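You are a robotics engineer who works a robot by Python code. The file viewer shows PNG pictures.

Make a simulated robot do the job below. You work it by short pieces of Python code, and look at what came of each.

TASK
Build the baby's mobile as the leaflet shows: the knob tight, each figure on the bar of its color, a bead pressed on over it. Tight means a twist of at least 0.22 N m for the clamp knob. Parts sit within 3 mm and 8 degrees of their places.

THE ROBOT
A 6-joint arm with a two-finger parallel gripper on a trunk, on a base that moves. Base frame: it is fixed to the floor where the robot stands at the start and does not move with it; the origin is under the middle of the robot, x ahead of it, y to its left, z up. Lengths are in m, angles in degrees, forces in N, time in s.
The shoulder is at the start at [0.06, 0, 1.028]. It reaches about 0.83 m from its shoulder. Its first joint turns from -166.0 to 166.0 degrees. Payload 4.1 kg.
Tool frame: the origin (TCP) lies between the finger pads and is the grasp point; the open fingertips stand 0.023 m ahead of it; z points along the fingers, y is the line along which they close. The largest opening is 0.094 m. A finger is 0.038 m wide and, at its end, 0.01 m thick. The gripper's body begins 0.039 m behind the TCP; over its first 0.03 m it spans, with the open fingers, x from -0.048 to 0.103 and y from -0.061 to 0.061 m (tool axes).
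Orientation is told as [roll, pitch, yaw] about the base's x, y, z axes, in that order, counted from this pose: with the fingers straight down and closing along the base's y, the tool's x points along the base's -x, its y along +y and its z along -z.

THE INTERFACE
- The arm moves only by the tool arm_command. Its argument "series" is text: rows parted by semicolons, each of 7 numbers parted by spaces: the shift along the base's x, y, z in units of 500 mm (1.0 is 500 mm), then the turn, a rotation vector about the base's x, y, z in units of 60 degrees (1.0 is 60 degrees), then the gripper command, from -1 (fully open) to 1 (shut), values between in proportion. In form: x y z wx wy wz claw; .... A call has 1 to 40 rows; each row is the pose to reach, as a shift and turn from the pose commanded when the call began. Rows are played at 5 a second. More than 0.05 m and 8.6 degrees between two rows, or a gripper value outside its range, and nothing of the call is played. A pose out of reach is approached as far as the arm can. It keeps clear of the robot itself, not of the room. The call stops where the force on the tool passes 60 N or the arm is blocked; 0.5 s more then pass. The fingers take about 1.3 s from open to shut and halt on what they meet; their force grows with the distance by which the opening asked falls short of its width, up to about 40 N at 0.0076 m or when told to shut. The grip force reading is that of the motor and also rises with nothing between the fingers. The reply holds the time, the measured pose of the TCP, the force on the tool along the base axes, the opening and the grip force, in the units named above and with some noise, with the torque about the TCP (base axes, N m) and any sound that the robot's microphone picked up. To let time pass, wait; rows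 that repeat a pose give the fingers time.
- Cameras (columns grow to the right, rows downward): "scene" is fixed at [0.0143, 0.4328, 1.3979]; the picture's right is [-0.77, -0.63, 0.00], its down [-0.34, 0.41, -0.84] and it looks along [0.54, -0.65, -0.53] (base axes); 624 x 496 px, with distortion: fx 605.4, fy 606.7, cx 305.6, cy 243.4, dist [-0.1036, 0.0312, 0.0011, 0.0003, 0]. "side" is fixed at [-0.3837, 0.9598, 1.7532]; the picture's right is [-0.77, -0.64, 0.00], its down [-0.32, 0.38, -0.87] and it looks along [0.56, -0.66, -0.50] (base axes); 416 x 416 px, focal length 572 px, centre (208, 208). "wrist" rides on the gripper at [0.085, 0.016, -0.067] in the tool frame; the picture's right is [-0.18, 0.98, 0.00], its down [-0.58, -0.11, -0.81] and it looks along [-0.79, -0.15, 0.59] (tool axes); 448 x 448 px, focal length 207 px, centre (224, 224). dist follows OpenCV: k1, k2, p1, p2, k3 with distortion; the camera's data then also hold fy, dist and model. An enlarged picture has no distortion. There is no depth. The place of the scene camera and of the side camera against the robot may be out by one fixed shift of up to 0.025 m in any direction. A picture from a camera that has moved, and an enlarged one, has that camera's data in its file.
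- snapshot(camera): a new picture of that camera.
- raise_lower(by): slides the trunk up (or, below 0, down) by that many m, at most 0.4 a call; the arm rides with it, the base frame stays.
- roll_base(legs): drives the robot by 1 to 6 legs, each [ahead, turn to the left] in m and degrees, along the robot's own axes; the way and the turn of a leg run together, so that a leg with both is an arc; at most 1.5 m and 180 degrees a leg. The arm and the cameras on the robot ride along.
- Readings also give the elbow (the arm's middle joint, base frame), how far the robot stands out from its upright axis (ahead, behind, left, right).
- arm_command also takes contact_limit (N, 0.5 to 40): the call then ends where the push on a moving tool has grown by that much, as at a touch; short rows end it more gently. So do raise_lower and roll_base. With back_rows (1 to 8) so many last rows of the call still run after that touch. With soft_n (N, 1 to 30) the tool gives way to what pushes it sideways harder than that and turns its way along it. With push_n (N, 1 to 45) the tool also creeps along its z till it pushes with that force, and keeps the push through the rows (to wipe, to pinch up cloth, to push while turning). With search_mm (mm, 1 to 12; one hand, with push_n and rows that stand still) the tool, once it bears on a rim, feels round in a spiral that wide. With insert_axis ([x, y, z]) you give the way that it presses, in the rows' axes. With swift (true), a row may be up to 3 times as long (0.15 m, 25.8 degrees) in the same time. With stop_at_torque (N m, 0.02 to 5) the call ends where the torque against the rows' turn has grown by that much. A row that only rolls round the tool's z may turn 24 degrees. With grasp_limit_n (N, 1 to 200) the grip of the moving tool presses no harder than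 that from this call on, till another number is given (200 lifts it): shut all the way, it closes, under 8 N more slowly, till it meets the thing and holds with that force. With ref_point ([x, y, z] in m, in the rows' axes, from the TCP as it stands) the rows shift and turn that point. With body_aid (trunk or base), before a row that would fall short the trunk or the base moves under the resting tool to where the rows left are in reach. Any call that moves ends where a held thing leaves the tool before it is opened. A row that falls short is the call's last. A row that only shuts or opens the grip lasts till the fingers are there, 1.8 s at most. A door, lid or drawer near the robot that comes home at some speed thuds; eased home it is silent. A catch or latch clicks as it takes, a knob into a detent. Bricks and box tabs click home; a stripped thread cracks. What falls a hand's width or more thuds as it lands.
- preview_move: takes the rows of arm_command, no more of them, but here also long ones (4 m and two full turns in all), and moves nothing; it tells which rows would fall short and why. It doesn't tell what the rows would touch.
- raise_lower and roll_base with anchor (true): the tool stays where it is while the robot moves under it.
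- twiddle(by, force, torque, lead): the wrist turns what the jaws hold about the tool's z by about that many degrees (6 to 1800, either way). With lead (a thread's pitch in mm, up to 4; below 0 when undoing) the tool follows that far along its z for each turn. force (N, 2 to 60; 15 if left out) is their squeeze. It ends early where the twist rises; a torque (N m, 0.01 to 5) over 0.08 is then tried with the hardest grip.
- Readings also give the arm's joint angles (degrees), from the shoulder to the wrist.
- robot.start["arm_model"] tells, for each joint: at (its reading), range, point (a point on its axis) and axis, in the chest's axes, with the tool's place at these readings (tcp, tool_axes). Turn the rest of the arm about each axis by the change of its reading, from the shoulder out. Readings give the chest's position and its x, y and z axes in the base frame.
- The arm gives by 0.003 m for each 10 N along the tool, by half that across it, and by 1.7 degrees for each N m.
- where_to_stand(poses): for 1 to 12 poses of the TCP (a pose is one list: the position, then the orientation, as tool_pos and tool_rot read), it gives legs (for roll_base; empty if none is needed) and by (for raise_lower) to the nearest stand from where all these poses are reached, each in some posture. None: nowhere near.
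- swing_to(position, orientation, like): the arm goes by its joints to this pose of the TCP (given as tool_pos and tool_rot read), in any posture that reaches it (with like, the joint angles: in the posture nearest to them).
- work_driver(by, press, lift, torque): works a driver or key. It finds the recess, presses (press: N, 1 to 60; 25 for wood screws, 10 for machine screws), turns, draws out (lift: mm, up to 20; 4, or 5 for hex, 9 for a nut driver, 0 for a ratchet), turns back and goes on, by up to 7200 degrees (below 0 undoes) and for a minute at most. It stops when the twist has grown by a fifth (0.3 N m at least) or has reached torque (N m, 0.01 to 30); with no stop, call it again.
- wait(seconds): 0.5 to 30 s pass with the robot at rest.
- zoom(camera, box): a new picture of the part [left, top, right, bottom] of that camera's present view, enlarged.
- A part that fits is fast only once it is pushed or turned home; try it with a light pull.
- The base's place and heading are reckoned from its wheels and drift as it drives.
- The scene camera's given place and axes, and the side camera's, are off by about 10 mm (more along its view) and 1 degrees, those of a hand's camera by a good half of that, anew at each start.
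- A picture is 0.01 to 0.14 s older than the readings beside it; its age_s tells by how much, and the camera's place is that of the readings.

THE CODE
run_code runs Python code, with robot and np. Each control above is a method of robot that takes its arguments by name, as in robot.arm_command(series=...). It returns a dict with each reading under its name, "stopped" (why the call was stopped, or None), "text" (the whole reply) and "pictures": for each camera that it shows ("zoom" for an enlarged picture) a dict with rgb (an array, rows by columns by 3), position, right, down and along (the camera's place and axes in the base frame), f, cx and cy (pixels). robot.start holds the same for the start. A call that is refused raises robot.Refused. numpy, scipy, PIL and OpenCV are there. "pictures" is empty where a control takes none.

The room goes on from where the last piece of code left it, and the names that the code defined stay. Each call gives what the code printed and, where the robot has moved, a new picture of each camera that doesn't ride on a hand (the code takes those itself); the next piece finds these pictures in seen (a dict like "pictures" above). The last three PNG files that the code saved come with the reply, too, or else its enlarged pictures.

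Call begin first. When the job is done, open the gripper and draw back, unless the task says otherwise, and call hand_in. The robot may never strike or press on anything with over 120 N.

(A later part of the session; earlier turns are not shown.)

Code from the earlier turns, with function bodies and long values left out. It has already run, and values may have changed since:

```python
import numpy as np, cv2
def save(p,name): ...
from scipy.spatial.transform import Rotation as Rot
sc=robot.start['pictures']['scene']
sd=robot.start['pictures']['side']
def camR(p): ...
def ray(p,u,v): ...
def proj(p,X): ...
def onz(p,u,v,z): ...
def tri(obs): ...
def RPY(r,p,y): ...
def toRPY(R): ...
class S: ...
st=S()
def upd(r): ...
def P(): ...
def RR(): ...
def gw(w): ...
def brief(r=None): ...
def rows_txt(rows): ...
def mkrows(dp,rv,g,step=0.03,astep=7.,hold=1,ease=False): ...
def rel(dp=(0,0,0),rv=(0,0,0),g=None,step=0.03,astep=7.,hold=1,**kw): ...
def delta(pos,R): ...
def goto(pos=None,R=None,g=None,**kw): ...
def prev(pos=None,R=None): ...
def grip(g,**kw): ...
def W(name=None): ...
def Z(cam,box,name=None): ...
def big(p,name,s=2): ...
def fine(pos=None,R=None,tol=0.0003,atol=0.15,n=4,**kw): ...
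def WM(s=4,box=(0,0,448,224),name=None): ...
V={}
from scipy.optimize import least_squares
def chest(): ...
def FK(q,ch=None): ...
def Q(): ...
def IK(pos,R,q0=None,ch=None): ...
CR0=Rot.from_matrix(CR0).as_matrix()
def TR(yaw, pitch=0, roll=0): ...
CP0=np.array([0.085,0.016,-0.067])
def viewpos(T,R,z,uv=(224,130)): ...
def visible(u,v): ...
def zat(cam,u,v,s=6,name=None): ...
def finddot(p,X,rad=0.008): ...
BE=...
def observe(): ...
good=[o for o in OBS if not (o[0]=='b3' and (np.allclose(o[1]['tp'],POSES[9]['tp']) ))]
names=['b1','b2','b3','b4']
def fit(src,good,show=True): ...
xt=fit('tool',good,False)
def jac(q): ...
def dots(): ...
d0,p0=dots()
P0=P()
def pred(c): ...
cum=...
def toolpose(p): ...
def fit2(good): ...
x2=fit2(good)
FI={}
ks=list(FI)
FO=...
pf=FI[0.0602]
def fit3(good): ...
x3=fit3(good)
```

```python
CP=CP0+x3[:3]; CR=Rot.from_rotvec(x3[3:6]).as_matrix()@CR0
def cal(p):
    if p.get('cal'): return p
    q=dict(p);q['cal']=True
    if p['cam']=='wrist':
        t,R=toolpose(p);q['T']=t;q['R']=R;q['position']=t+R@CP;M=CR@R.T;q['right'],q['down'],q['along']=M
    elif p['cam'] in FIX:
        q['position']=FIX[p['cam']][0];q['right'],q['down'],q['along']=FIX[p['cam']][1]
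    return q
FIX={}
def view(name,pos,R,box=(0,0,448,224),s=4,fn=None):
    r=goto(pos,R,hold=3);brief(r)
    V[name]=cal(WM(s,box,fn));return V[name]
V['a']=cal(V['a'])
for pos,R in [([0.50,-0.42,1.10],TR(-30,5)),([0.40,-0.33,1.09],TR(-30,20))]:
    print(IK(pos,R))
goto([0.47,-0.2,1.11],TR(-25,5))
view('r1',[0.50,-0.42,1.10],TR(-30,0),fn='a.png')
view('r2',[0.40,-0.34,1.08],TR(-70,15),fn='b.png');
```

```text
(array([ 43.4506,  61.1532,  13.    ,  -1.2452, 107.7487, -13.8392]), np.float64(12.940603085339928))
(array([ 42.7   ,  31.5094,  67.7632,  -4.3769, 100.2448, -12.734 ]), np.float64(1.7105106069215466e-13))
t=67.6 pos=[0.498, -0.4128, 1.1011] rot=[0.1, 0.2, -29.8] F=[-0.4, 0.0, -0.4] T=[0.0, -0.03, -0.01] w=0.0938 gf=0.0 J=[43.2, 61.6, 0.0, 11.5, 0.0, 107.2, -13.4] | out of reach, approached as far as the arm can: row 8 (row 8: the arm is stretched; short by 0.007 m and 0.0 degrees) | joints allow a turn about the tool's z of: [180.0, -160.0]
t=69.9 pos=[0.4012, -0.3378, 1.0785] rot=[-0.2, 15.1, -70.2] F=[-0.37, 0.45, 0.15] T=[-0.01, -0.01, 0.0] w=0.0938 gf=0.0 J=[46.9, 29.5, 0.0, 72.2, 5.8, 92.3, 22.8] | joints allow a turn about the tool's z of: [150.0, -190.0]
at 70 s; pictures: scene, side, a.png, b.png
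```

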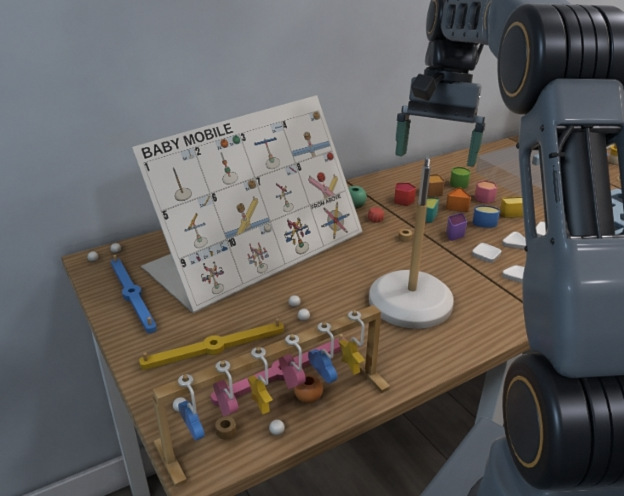

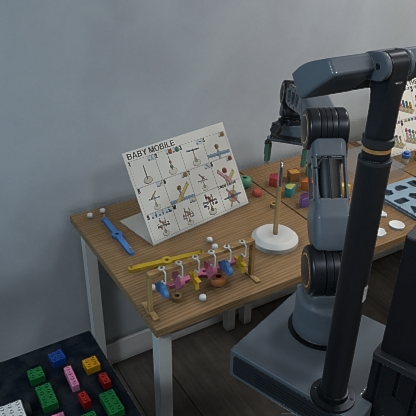

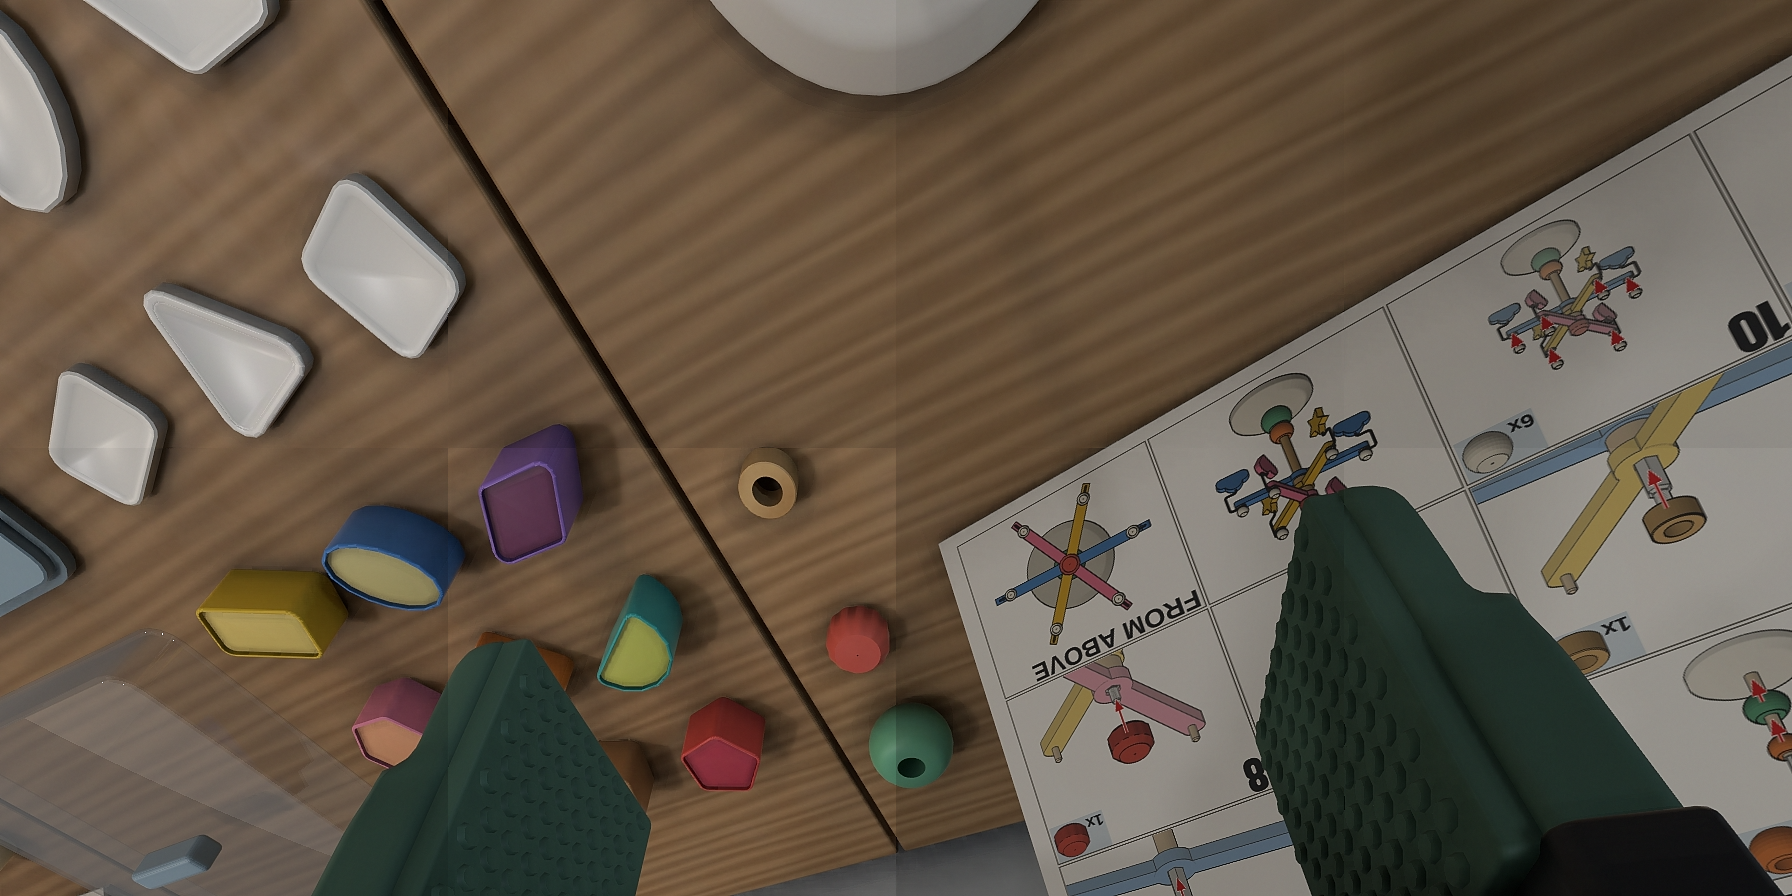

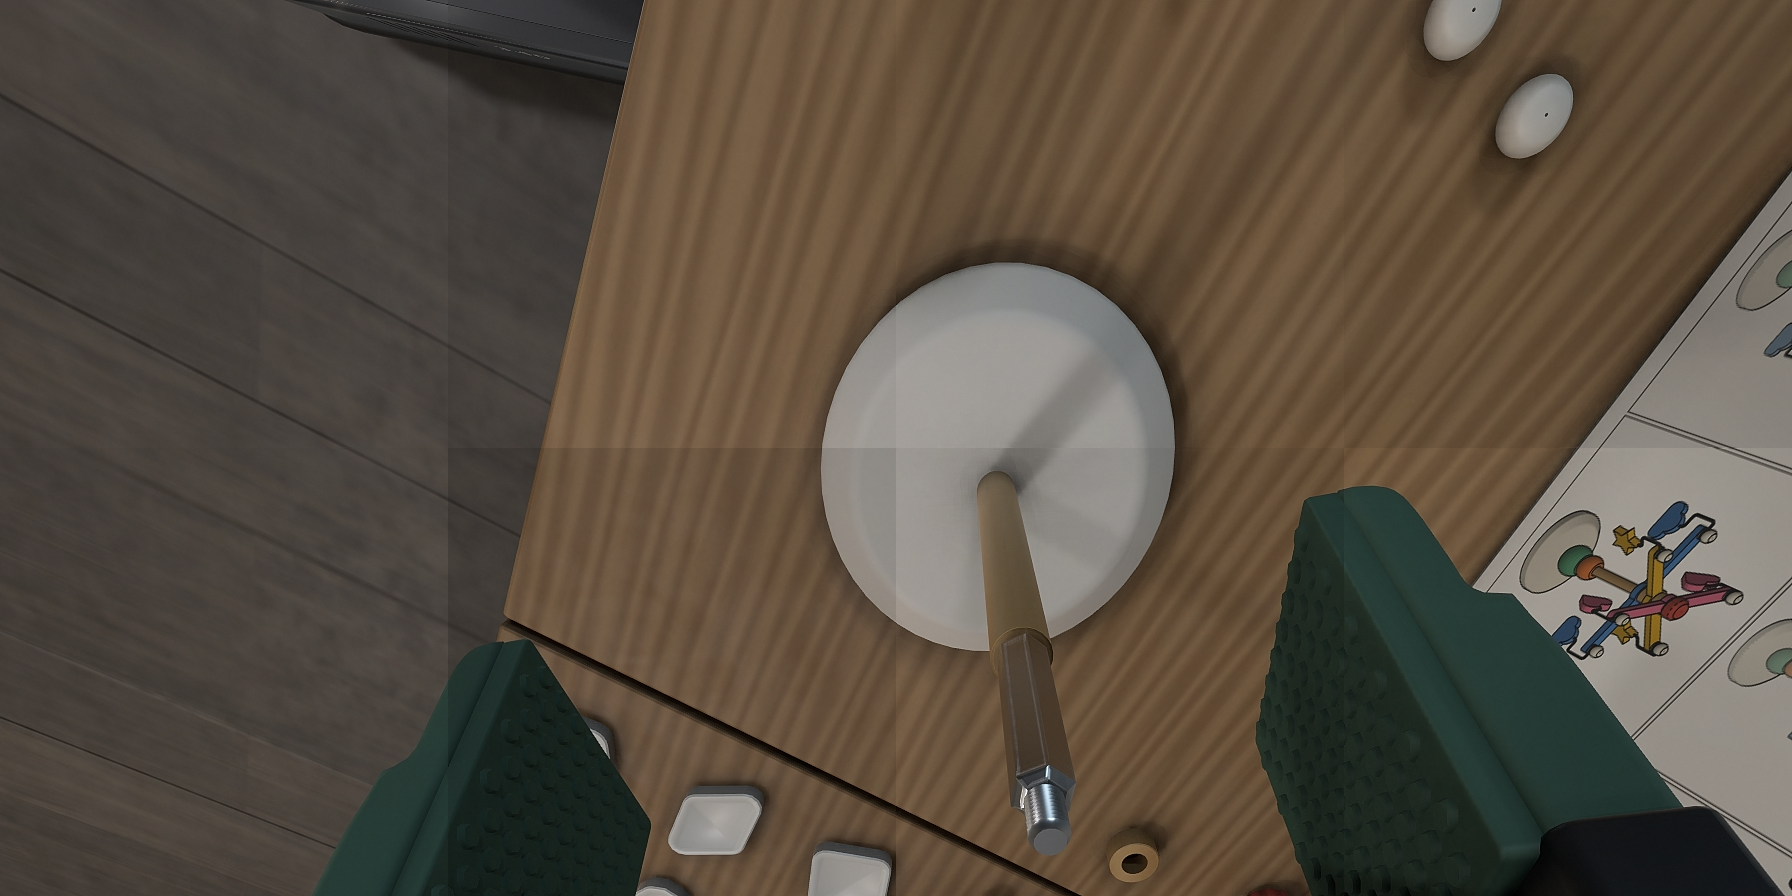

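```python
print(onz(V['r2'],997,491,0.78))
for z in (0.97,0.98,0.99,1.0): print(onz(V['r2'],1049,840,z))
view('r3',[0.41,-0.33,1.05],TR(10,15),box=(112,0,336,224),fn='a.png')
view('r4',[0.43,-0.33,1.05],TR(-150,10),box=(112,0,336,224),fn='b.png') if False else None
goto([0.42,-0.33,1.06],TR(-70,5))
view('r4',[0.425,-0.335,1.05],TR(-150,5),box=(112,0,336,224),fn='b.png');
```

```text
[ 0.4302 -0.3659  0.78  ]
[ 0.4479 -0.4108  0.97  ]
[ 0.4452 -0.4042  0.98  ]
[ 0.4424 -0.3976  0.99  ]
[ 0.4397 -0.391   1.    ]
t=73.0 pos=[0.4108, -0.3326, 1.051] rot=[0.1, 15.0, 10.0] F=[0.08, -0.33, 0.03] T=[-0.01, -0.01, 0.02] w=0.0938 gf=0.0 J=[39.3, 27.9, 0.0, 79.5, -11.3, 82.6, -46.9] | joints allow a turn about the tool's z of: [220.0, -120.0]
t=78.9 pos=[0.4243, -0.3359, 1.0504] rot=[-0.2, 5.2, -149.9] F=[-0.01, -0.06, 0.15] T=[-0.01, 0.02, -0.03] w=0.0938 gf=0.0 J=[44.4, 24.2, 0.0, 84.2, 5.3, 70.5, 103.8] | joints allow a turn about the tool's z of: [60.0, -270.0]
at 79 s; pictures: scene, side, a.png, b.png
```

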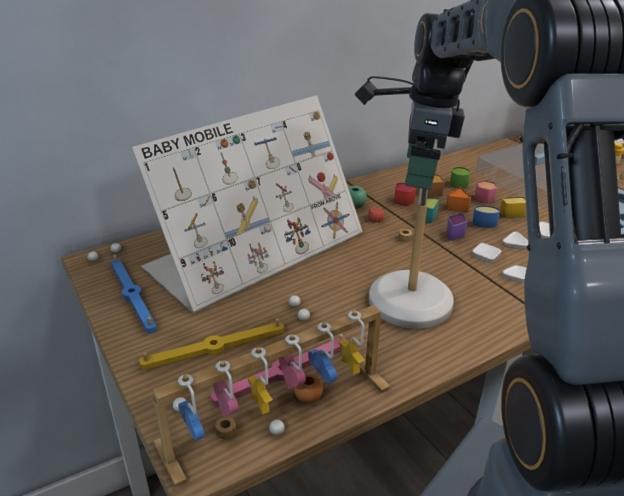

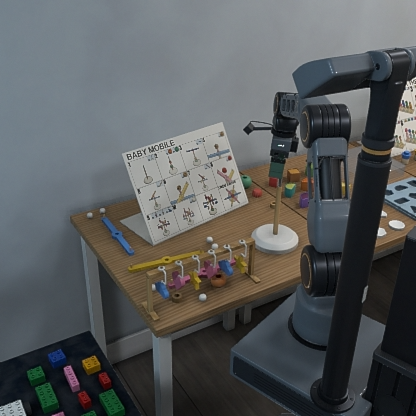

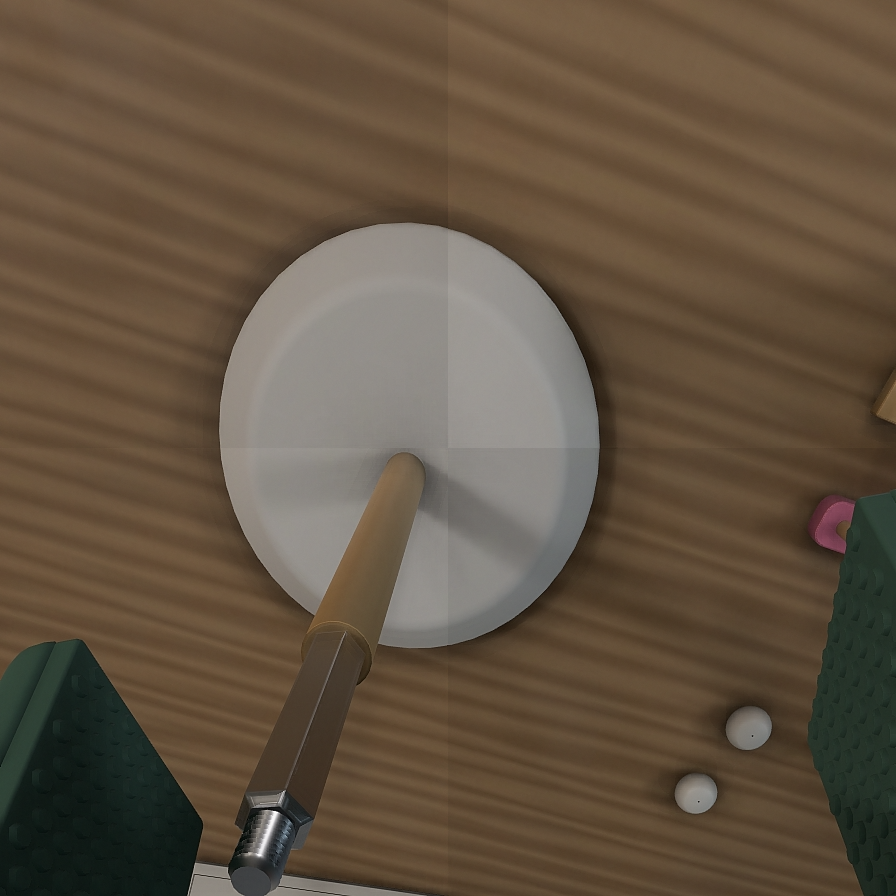

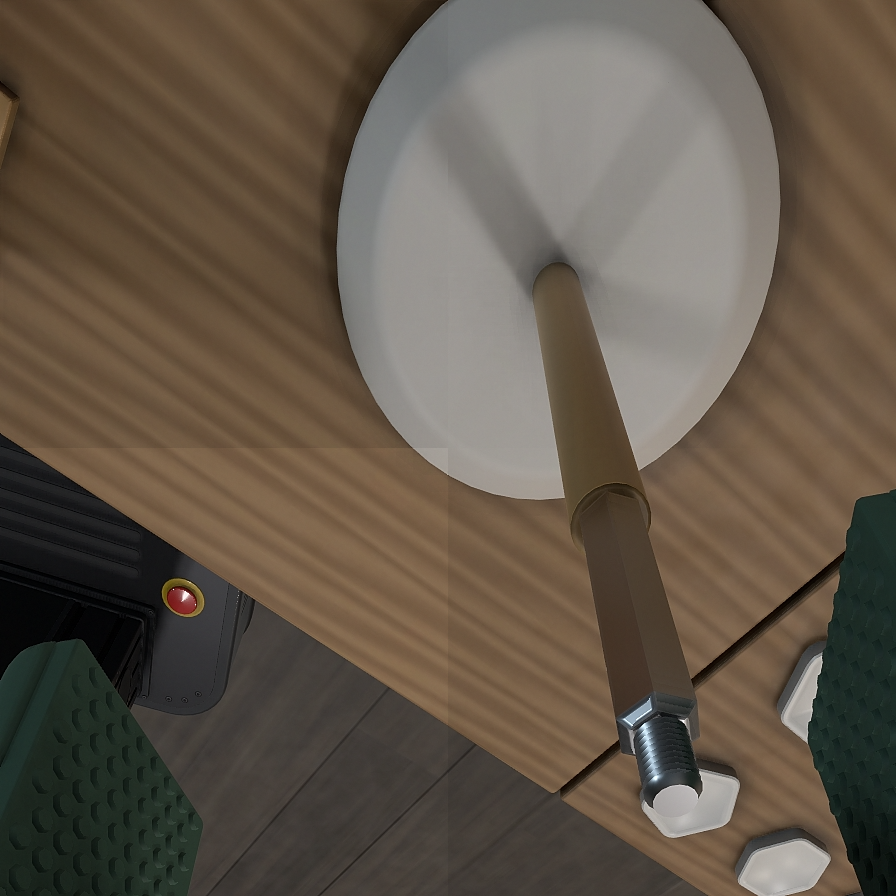

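```python
TIP,e=tri([(V['r2'],1049.5,841),(V['r3'],252,880),(V['r4'],676,801)]);print(TIP,e)
print('foot',tri([(V['r2'],997,492),(V['r3'],404,475),(V['r4'],556,289)]))
print('shoulder',tri([(V['r2'],1021.5,656),(V['r3'],338,655),(V['r4'],611,521)]))
brief(rel([0,0,0.05]))
goto([0.45,-0.2,1.10],TR(-70,5))
view('l1',[0.64,-0.02,1.05],TR(-15,-10),fn='a.png')
view('l2',[0.50,0.02,1.0],TR(-30,20),fn='b.png')
```

```text
[ 0.4281 -0.3633  1.0421] [array([-0.9, -1.1]), array([0.2, 1. ]), array([1.3, 0.2])]
foot (array([ 0.4288, -0.3639,  0.79  ]), [array([-1.3, -0.9]), array([1.3, 1.1]), array([2.1, 0.1])])
shoulder (array([ 0.4284, -0.3633,  0.9607]), [array([-0.4, -0.7]), array([0.2, 0.5]), array([0.8, 0.2])])
t=79.9 pos=[0.4258, -0.3343, 1.1015] rot=[-0.2, 5.2, -149.8] F=[0.3, -0.5, -0.2] T=[0.02, 0.03, 0.01] w=0.0938 gf=0.1 J=[44.3, 22.8, 0.0, 77.5, 5.1, 78.6, 104.6] | joints allow a turn about the tool's z of: [60.0, -270.0]
t=85.2 pos=[0.6397, -0.0221, 1.0502] rot=[-0.1, -10.1, -15.1] F=[0.2, 0.69, -0.08] T=[0.0, -0.02, 0.02] w=0.0938 gf=0.1 J=[1.4, 36.1, 0.0, 66.0, -2.7, 68.0, 14.5] | joints allow a turn about the tool's z of: [150.0, -180.0]
t=87.1 pos=[0.4994, 0.0224, 0.9994] rot=[0.3, 19.7, -30.2] F=[-0.03, 0.16, -0.18] T=[0.01, -0.01, -0.01] w=0.0938 gf=0.0 J=[1.1, 27.2, 0.0, 90.4, 10.0, 79.9, 25.9] | joints allow a turn about the tool's z of: [140.0, -190.0]
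at 87 s; pictures: scene, side, a.png, b.png
```

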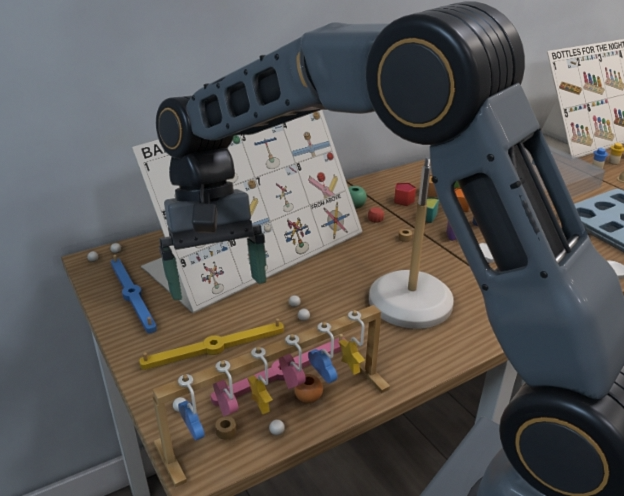

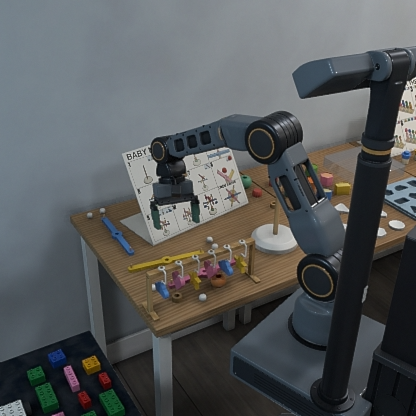

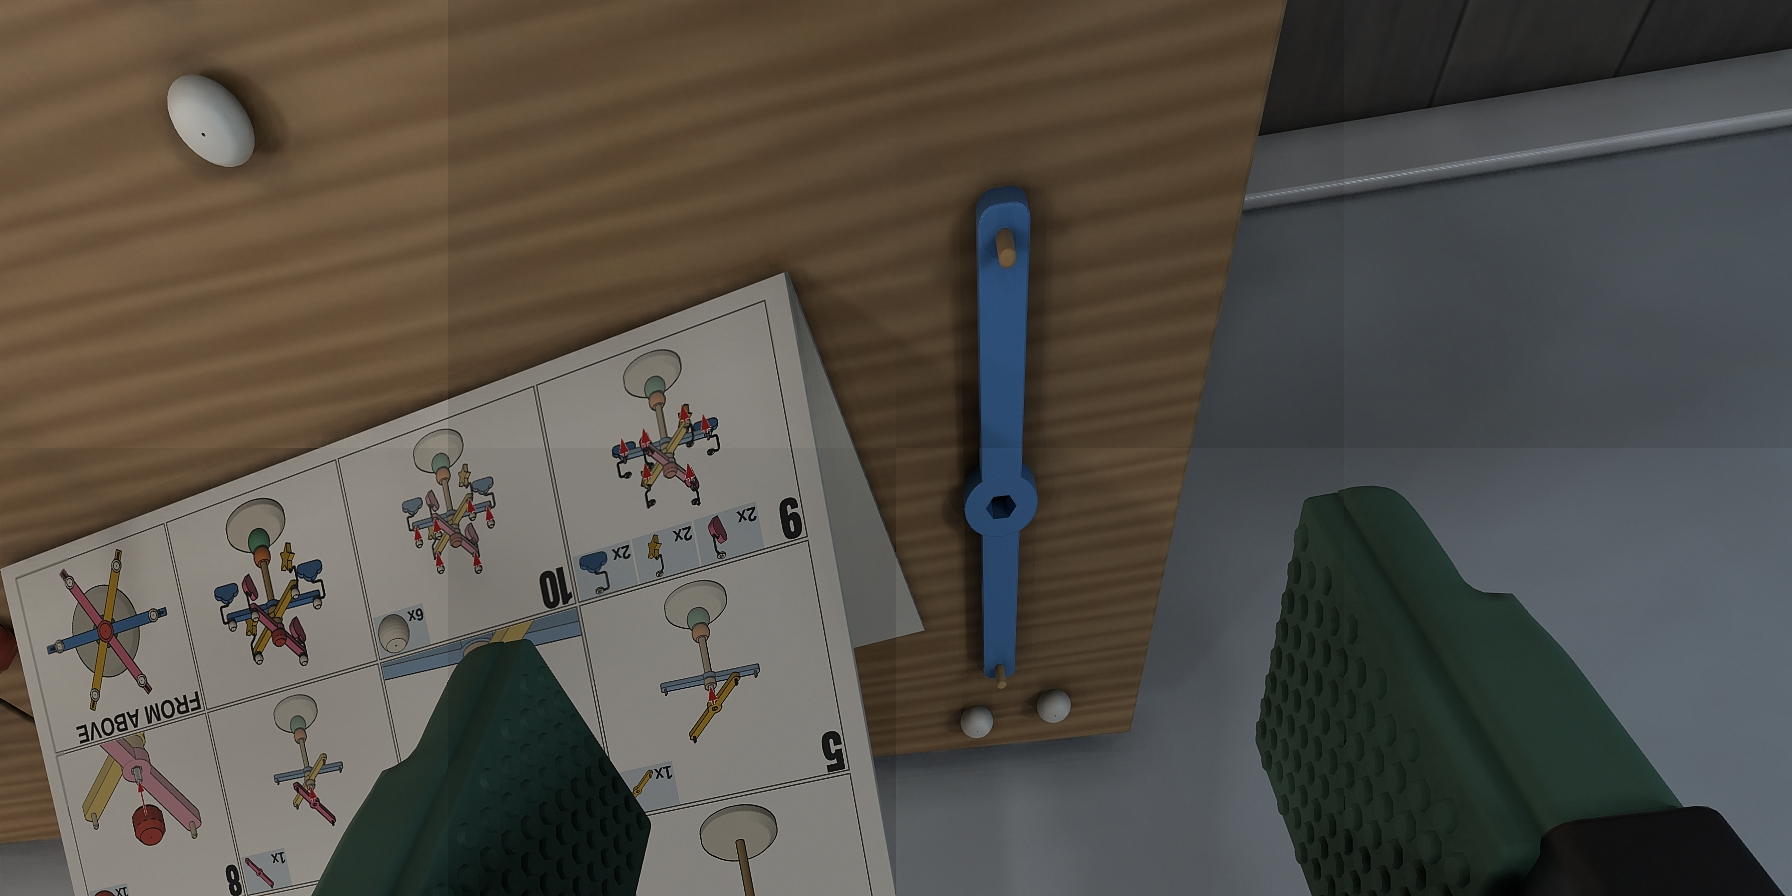

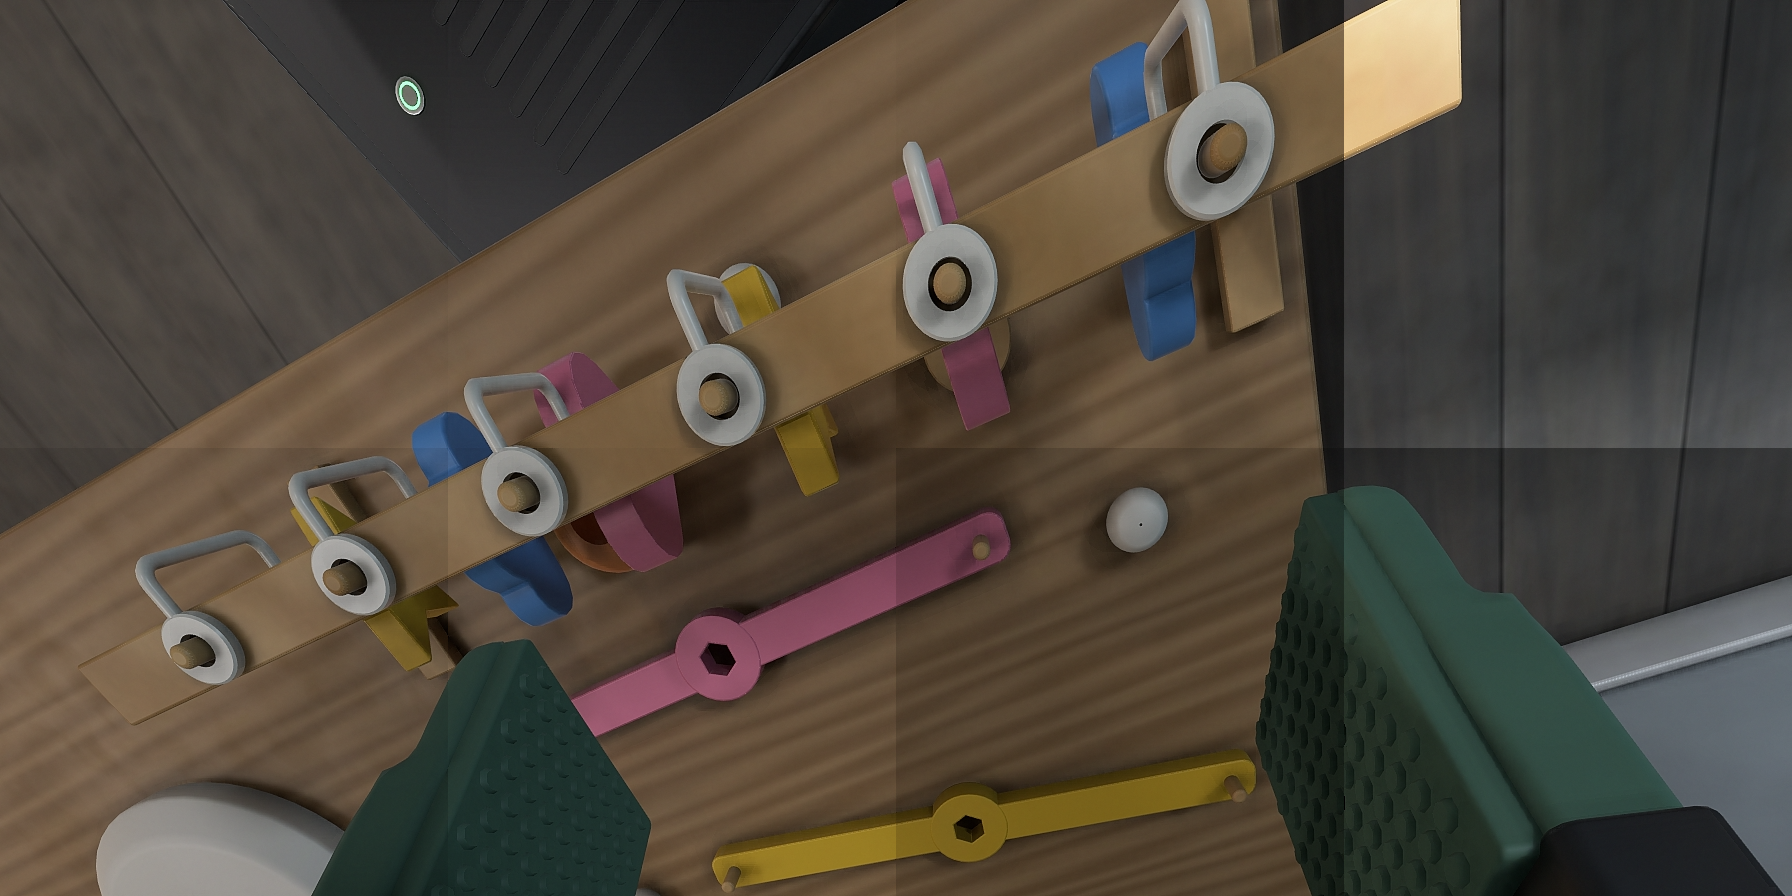

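```python
for i,k in enumerate(names): BE[k]=x3[6+3*i:9+3*i]
PEG=[]
for (a,b) in zip([(843,699),(964,674),(1093,650),(1229,624),None,(1526,567)],[(184,655),(338,579),(512,495),(716,397),(950,283),(1224,151)]):
    if a: X,e=tri([(V['a'],*a),(V['l2'],*b)]);print(X,e)
    else: X=onz(V['l2'],*b,PEG[-1][2])
    PEG.append(X)
view('f1',[0.36,0.05,0.99],TR(-21,0),fn='a.png')
Z('scene',[140,295,400,500],'b.png');
```

```text
[ 0.3909 -0.129   0.8969] [array([-0.,  0.]), array([ 0., -0.])]
[ 0.4071 -0.0823  0.8955] [array([-0.1,  0.2]), array([ 0. , -0.4])]
[ 0.4238 -0.0352  0.8954] [array([-0.2,  0.3]), array([ 0.1, -0.6])]
[0.4408 0.0122 0.8939] [array([ 0.1, -0.2]), array([-0.1,  0.4])]
[0.4746 0.1075 0.8922] [array([ 0.6, -0.3]), array([-0.9,  1.2])]
t=88.8 pos=[0.3596, 0.0492, 0.9918] rot=[-0.3, 0.2, -20.6] F=[-0.57, -0.29, 0.01] T=[-0.01, 0.02, -0.01] w=0.0938 gf=0.1 J=[-9.4, -3.9, 0.0, 131.1, -0.2, 53.1, 30.3] | joints allow a turn about the tool's z of: [140.0, -200.0]
Traceback (most recent call last):
  File "code24", line 9, in <module>
    Z('scene',[140,295,400,500],'b.png');
    ~^^^^^^^^^^^^^^^^^^^^^^^^^^^^^^^^^^^
  File "code9", line 55, in Z
    p=robot.zoom(camera=cam,box=[int(round(b)) for b in box])['pictures']['zoom']; p['tp']=P(); p['tR']=RR(); p['cam']=cam; p['box']=box
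      ~~~~~~~~~~^^^^^^^^^^^^^^^^^^^^^^^^^^^^^^^^^^^^^^^^^^^^^
Refused: 500 is not a number from 0 to 496
at 89 s; pictures: scene, side, a.png
```

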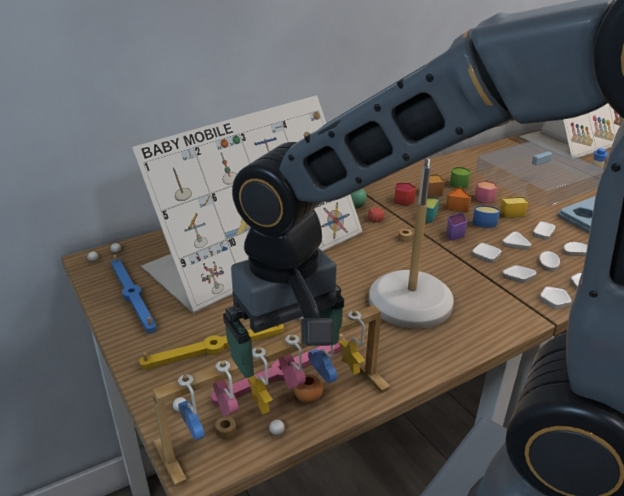

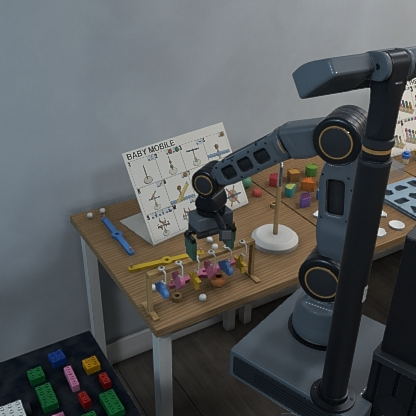

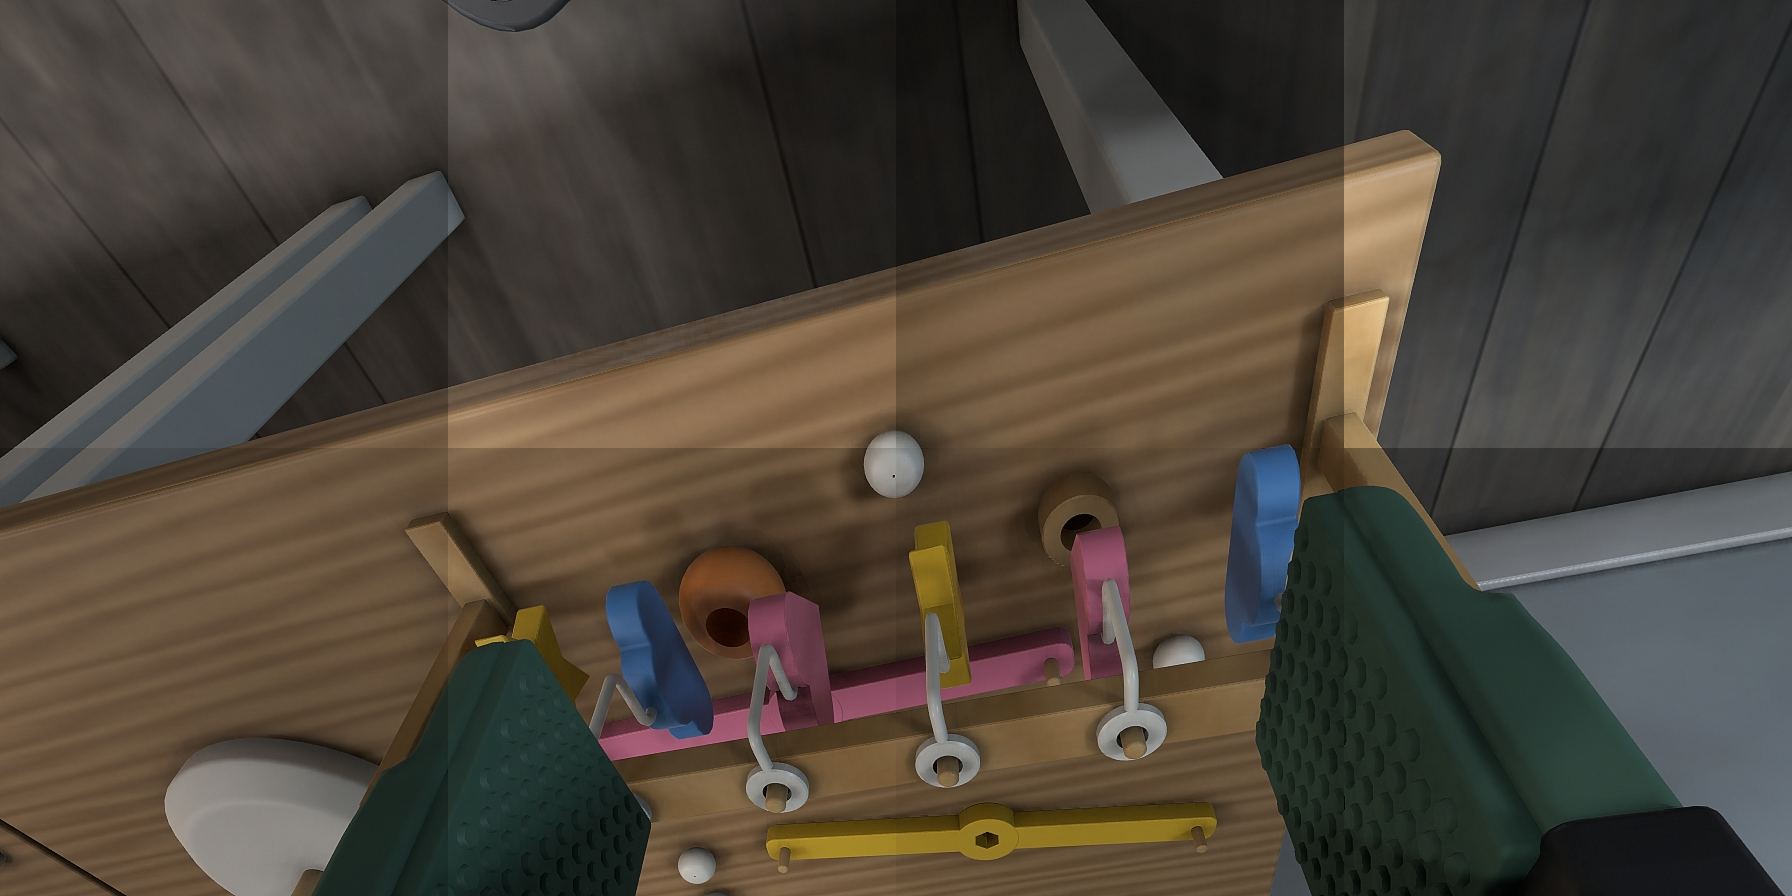

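```python
brief(goto([0.40,0.14,1.10],TR(-21,0)))
brief(goto([0.40,0.14,1.10],TR(53,0),hold=3))
SO=[]
def szoom(X,s=6,cam='scene',name=None):
    base={'scene':sc,'side':sd}[cam];b=dict(base);b['cam']=cam;b=cal(b)
    u,v=proj(b,X)[0];return cal(zat(cam,u,v,s,name))
Z('scene',[0,0,330,330],'a.png')
print(onz(V['l1'],1054,713,0.775),onz(V['l1'],977,729,0.775))
print(tri([(V['r1'],858,655),(cal(FI[0.0]),61,595)]))
```

```text
t=90.3 pos=[0.4004, 0.1384, 1.1] rot=[0.0, 0.0, -21.4] F=[0.0, -0.2, -0.1] T=[0.0, 0.0, 0.0] w=0.0938 gf=0.1 J=[-22.2, -0.2, 0.0, 107.3, -0.1, 72.9, 43.5] | joints allow a turn about the tool's z of: [130.0, -210.0]
t=93.2 pos=[0.4011, 0.141, 1.0994] rot=[-0.1, 0.1, 53.2] F=[0.42, -0.11, 0.16] T=[-0.01, 0.0, 0.01] w=0.0938 gf=0.0 J=[-22.5, 0.0, 0.0, 107.1, 0.0, 72.9, -30.7] | joints allow a turn about the tool's z of: [200.0, -140.0]
[ 0.9801 -0.0723  0.775 ] [ 0.9718 -0.1206  0.775 ]
(array([ 0.6472, -0.5747,  0.7826]), [array([-0.4, -0.4]), array([0.3, 0.4])])
at 93 s; pictures: scene, side, a.png
```

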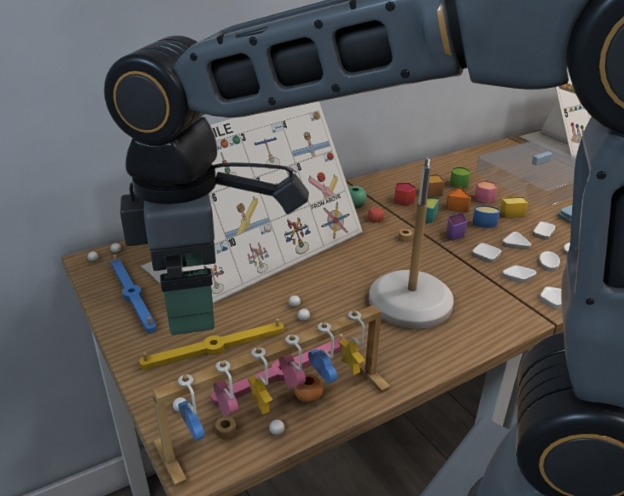

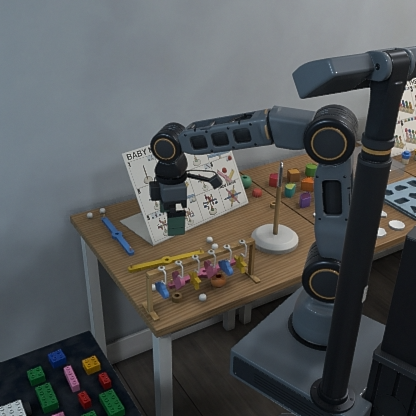

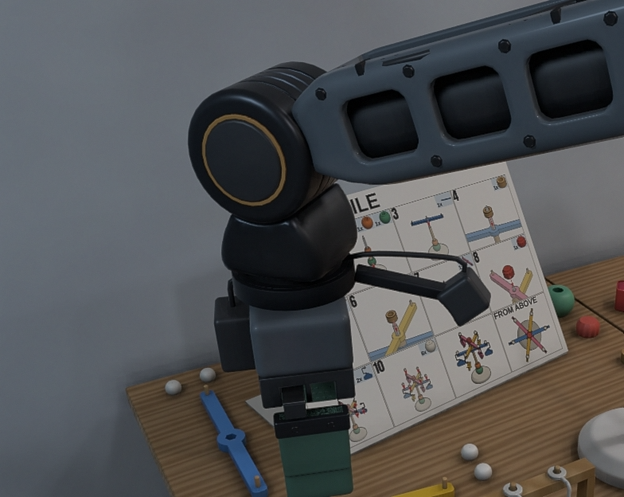

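```python
KN=np.array([0.6472,-0.5747,0.7826])
def pnp(obs,base,sig=None):
    def mk(x): return np.array(base['position'])+x[:3], Rot.from_rotvec(x[3:]).as_matrix()@Rot.from_matrix(camR(base)).as_matrix()
    def f(x):
        pos,M=mk(x);out=[]
        for p,X,u,v in obs:
            q=dict(p);q['position']=pos;q['right'],q['down'],q['along']=M
            out+=list((proj(q,X)[0]-[u,v])/p['f']*((np.array(X)-pos)@M[2])*1000)
        return np.array(out)
    s=least_squares(f,np.zeros(6),x_scale=0.001);print(s.x[:3]*1000,np.degrees(s.x[3:]),s.fun.round(2));return mk(s.x)
FIX['scene']=pnp([(sc,BE['b1'],294,298),(sc,BE['b2'],303,311),(sc,BE['b3'],277,424),(sc,TIP,427.5,160),(sc,KN,376,211),(sc,PEG[5],186,378),(sc,PEG[0],355,313),(sc,[0.9801,-0.0723,0.775],93,254)],sc)
for k in ('b1','b2','b3'):
    p=szoom(BE[k]);d=finddot(p,BE[k]);print(k,d,proj(p,BE[k]));SO.append((p,BE[k],d[0],d[1]))
BE['b5']=np.array([0.9801,-0.0723,0.775]);BE['b6']=np.array([0.9718,-0.1206,0.775])
pa=szoom(TIP,name='a.png');pb=szoom(KN,name='b.png');pc=szoom(BE['b5'],name='c.png')
print(proj(pa,TIP),proj(pb,KN),proj(pc,[BE['b5'],BE['b6']]))
```

```text
[ 8.2524  0.337  25.3761] [-0.6056 -0.126   0.8494] [ 0.07  0.35  0.53  1.14 -0.3  -1.45  0.59 -1.51 -0.97  0.59 -0.02  1.44 -0.47  0.12  0.6  -0.72]
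b1 (np.float64(315.1802575715066), np.float64(242.74584636163033), np.float32(0.18390533)) [[312.3893 245.4988]]
b2 (np.float64(316.84308813336764), np.float64(245.8290649828024), np.float32(0.18458287)) [[313.765  248.4271]]
b3 (np.float64(311.74107434021465), np.float64(252.2400428577754), np.float32(0.27446425)) [[311.7163 248.6801]]
[[308.6038 247.4223]] [[307.8689 247.9414]] [[316.6983 249.023 ]
 [451.4087 200.8894]]
at 93 s; pictures: a.png, b.png, c.png
```

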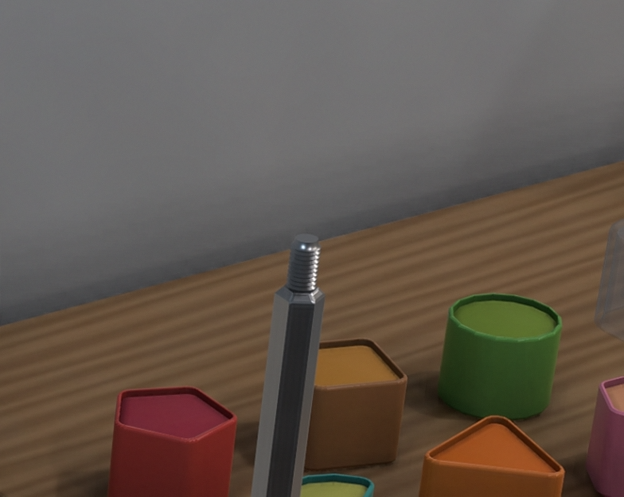

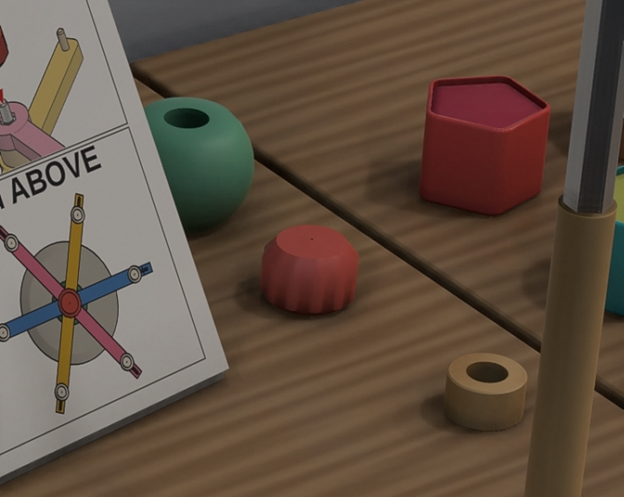

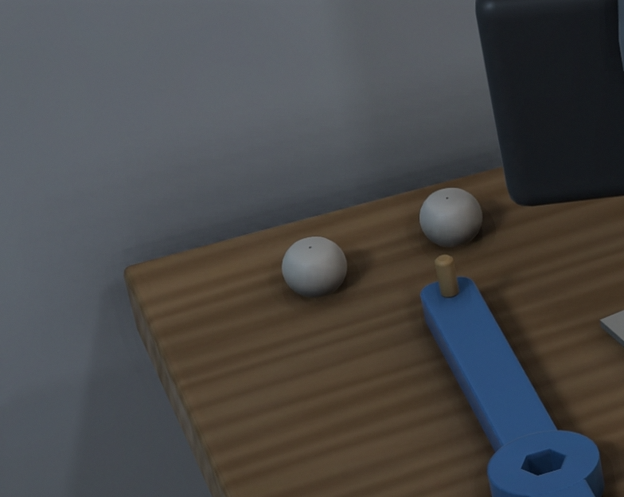

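```python
SO+=[(pa,TIP,306,240),(pb,KN,312,239.5),(pb,[0.4284,-0.3633,0.9607],586,205)]
FIX['scene']=pnp(SO,sc)
def recal(p): q=dict(p);q['cal']=False;return cal(q) if p['cam']!='wrist' else p
pa,pb,pc=map(recal,(pa,pb,pc))
SC=dict(sc);SC['cam']='scene';SC=cal(SC)
print('b5',tri([(pc,310.5,247.5),(V['l1'],1054,713)]),onz(pc,310.5,247.5,.775)); print('b6',tri([(pc,447,198.5),(V['l1'],977,729)]),onz(pc,447,198.5,.775))
print('blue hub',tri([(pc,544,461),(V['l1'],1001,507)]),'blue far peg',tri([(pc,444.5,260),(V['l1'],1001,684)]))
print('green',tri([(pb,186,117.5),(V['r1'],911,767.5)]),'sp1',tri([(pb,487,372),(V['r1'],767.5,490)]))
pa=szoom([0.42,-0.04,0.82],5,name='a.png');pb=szoom([0.47,0.06,0.82],5,name='b.png');pd=szoom([0.39,-0.11,0.83],5,name='c.png')
```

```text
[ 6.0687 -6.4536 28.8162] [-0.2984  0.2071  0.5401] [-0.12  0.17 -0.24  0.2   0.13 -0.19  0.06  0.34  0.12 -0.09  0.05 -0.44]
b5 (array([ 0.9857, -0.0728,  0.7725]), [array([3.4, 3.5]), array([1.3, 2.2])]) [ 0.9849 -0.0715  0.775 ]
b6 (array([ 0.9759, -0.1212,  0.7735]), [array([3.2, 2.8]), array([1.3, 1.8])]) [ 0.9761 -0.1202  0.775 ]
blue hub (array([ 0.827 , -0.0514,  0.7711]), [array([1.9, 0.7]), array([1.1, 0.8])]) blue far peg (array([ 0.9305, -0.0897,  0.7832]), [array([2.2, 1.7]), array([1. , 1.2])])
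green (array([ 0.7232, -0.5995,  0.798 ]), [array([1. , 0.6]), array([0.6, 0.5])]) sp1 (array([ 0.5531, -0.5459,  0.7751]), [array([0.1, 0. ]), array([0., 0.])])
at 93 s; pictures: a.png, b.png, c.png
```

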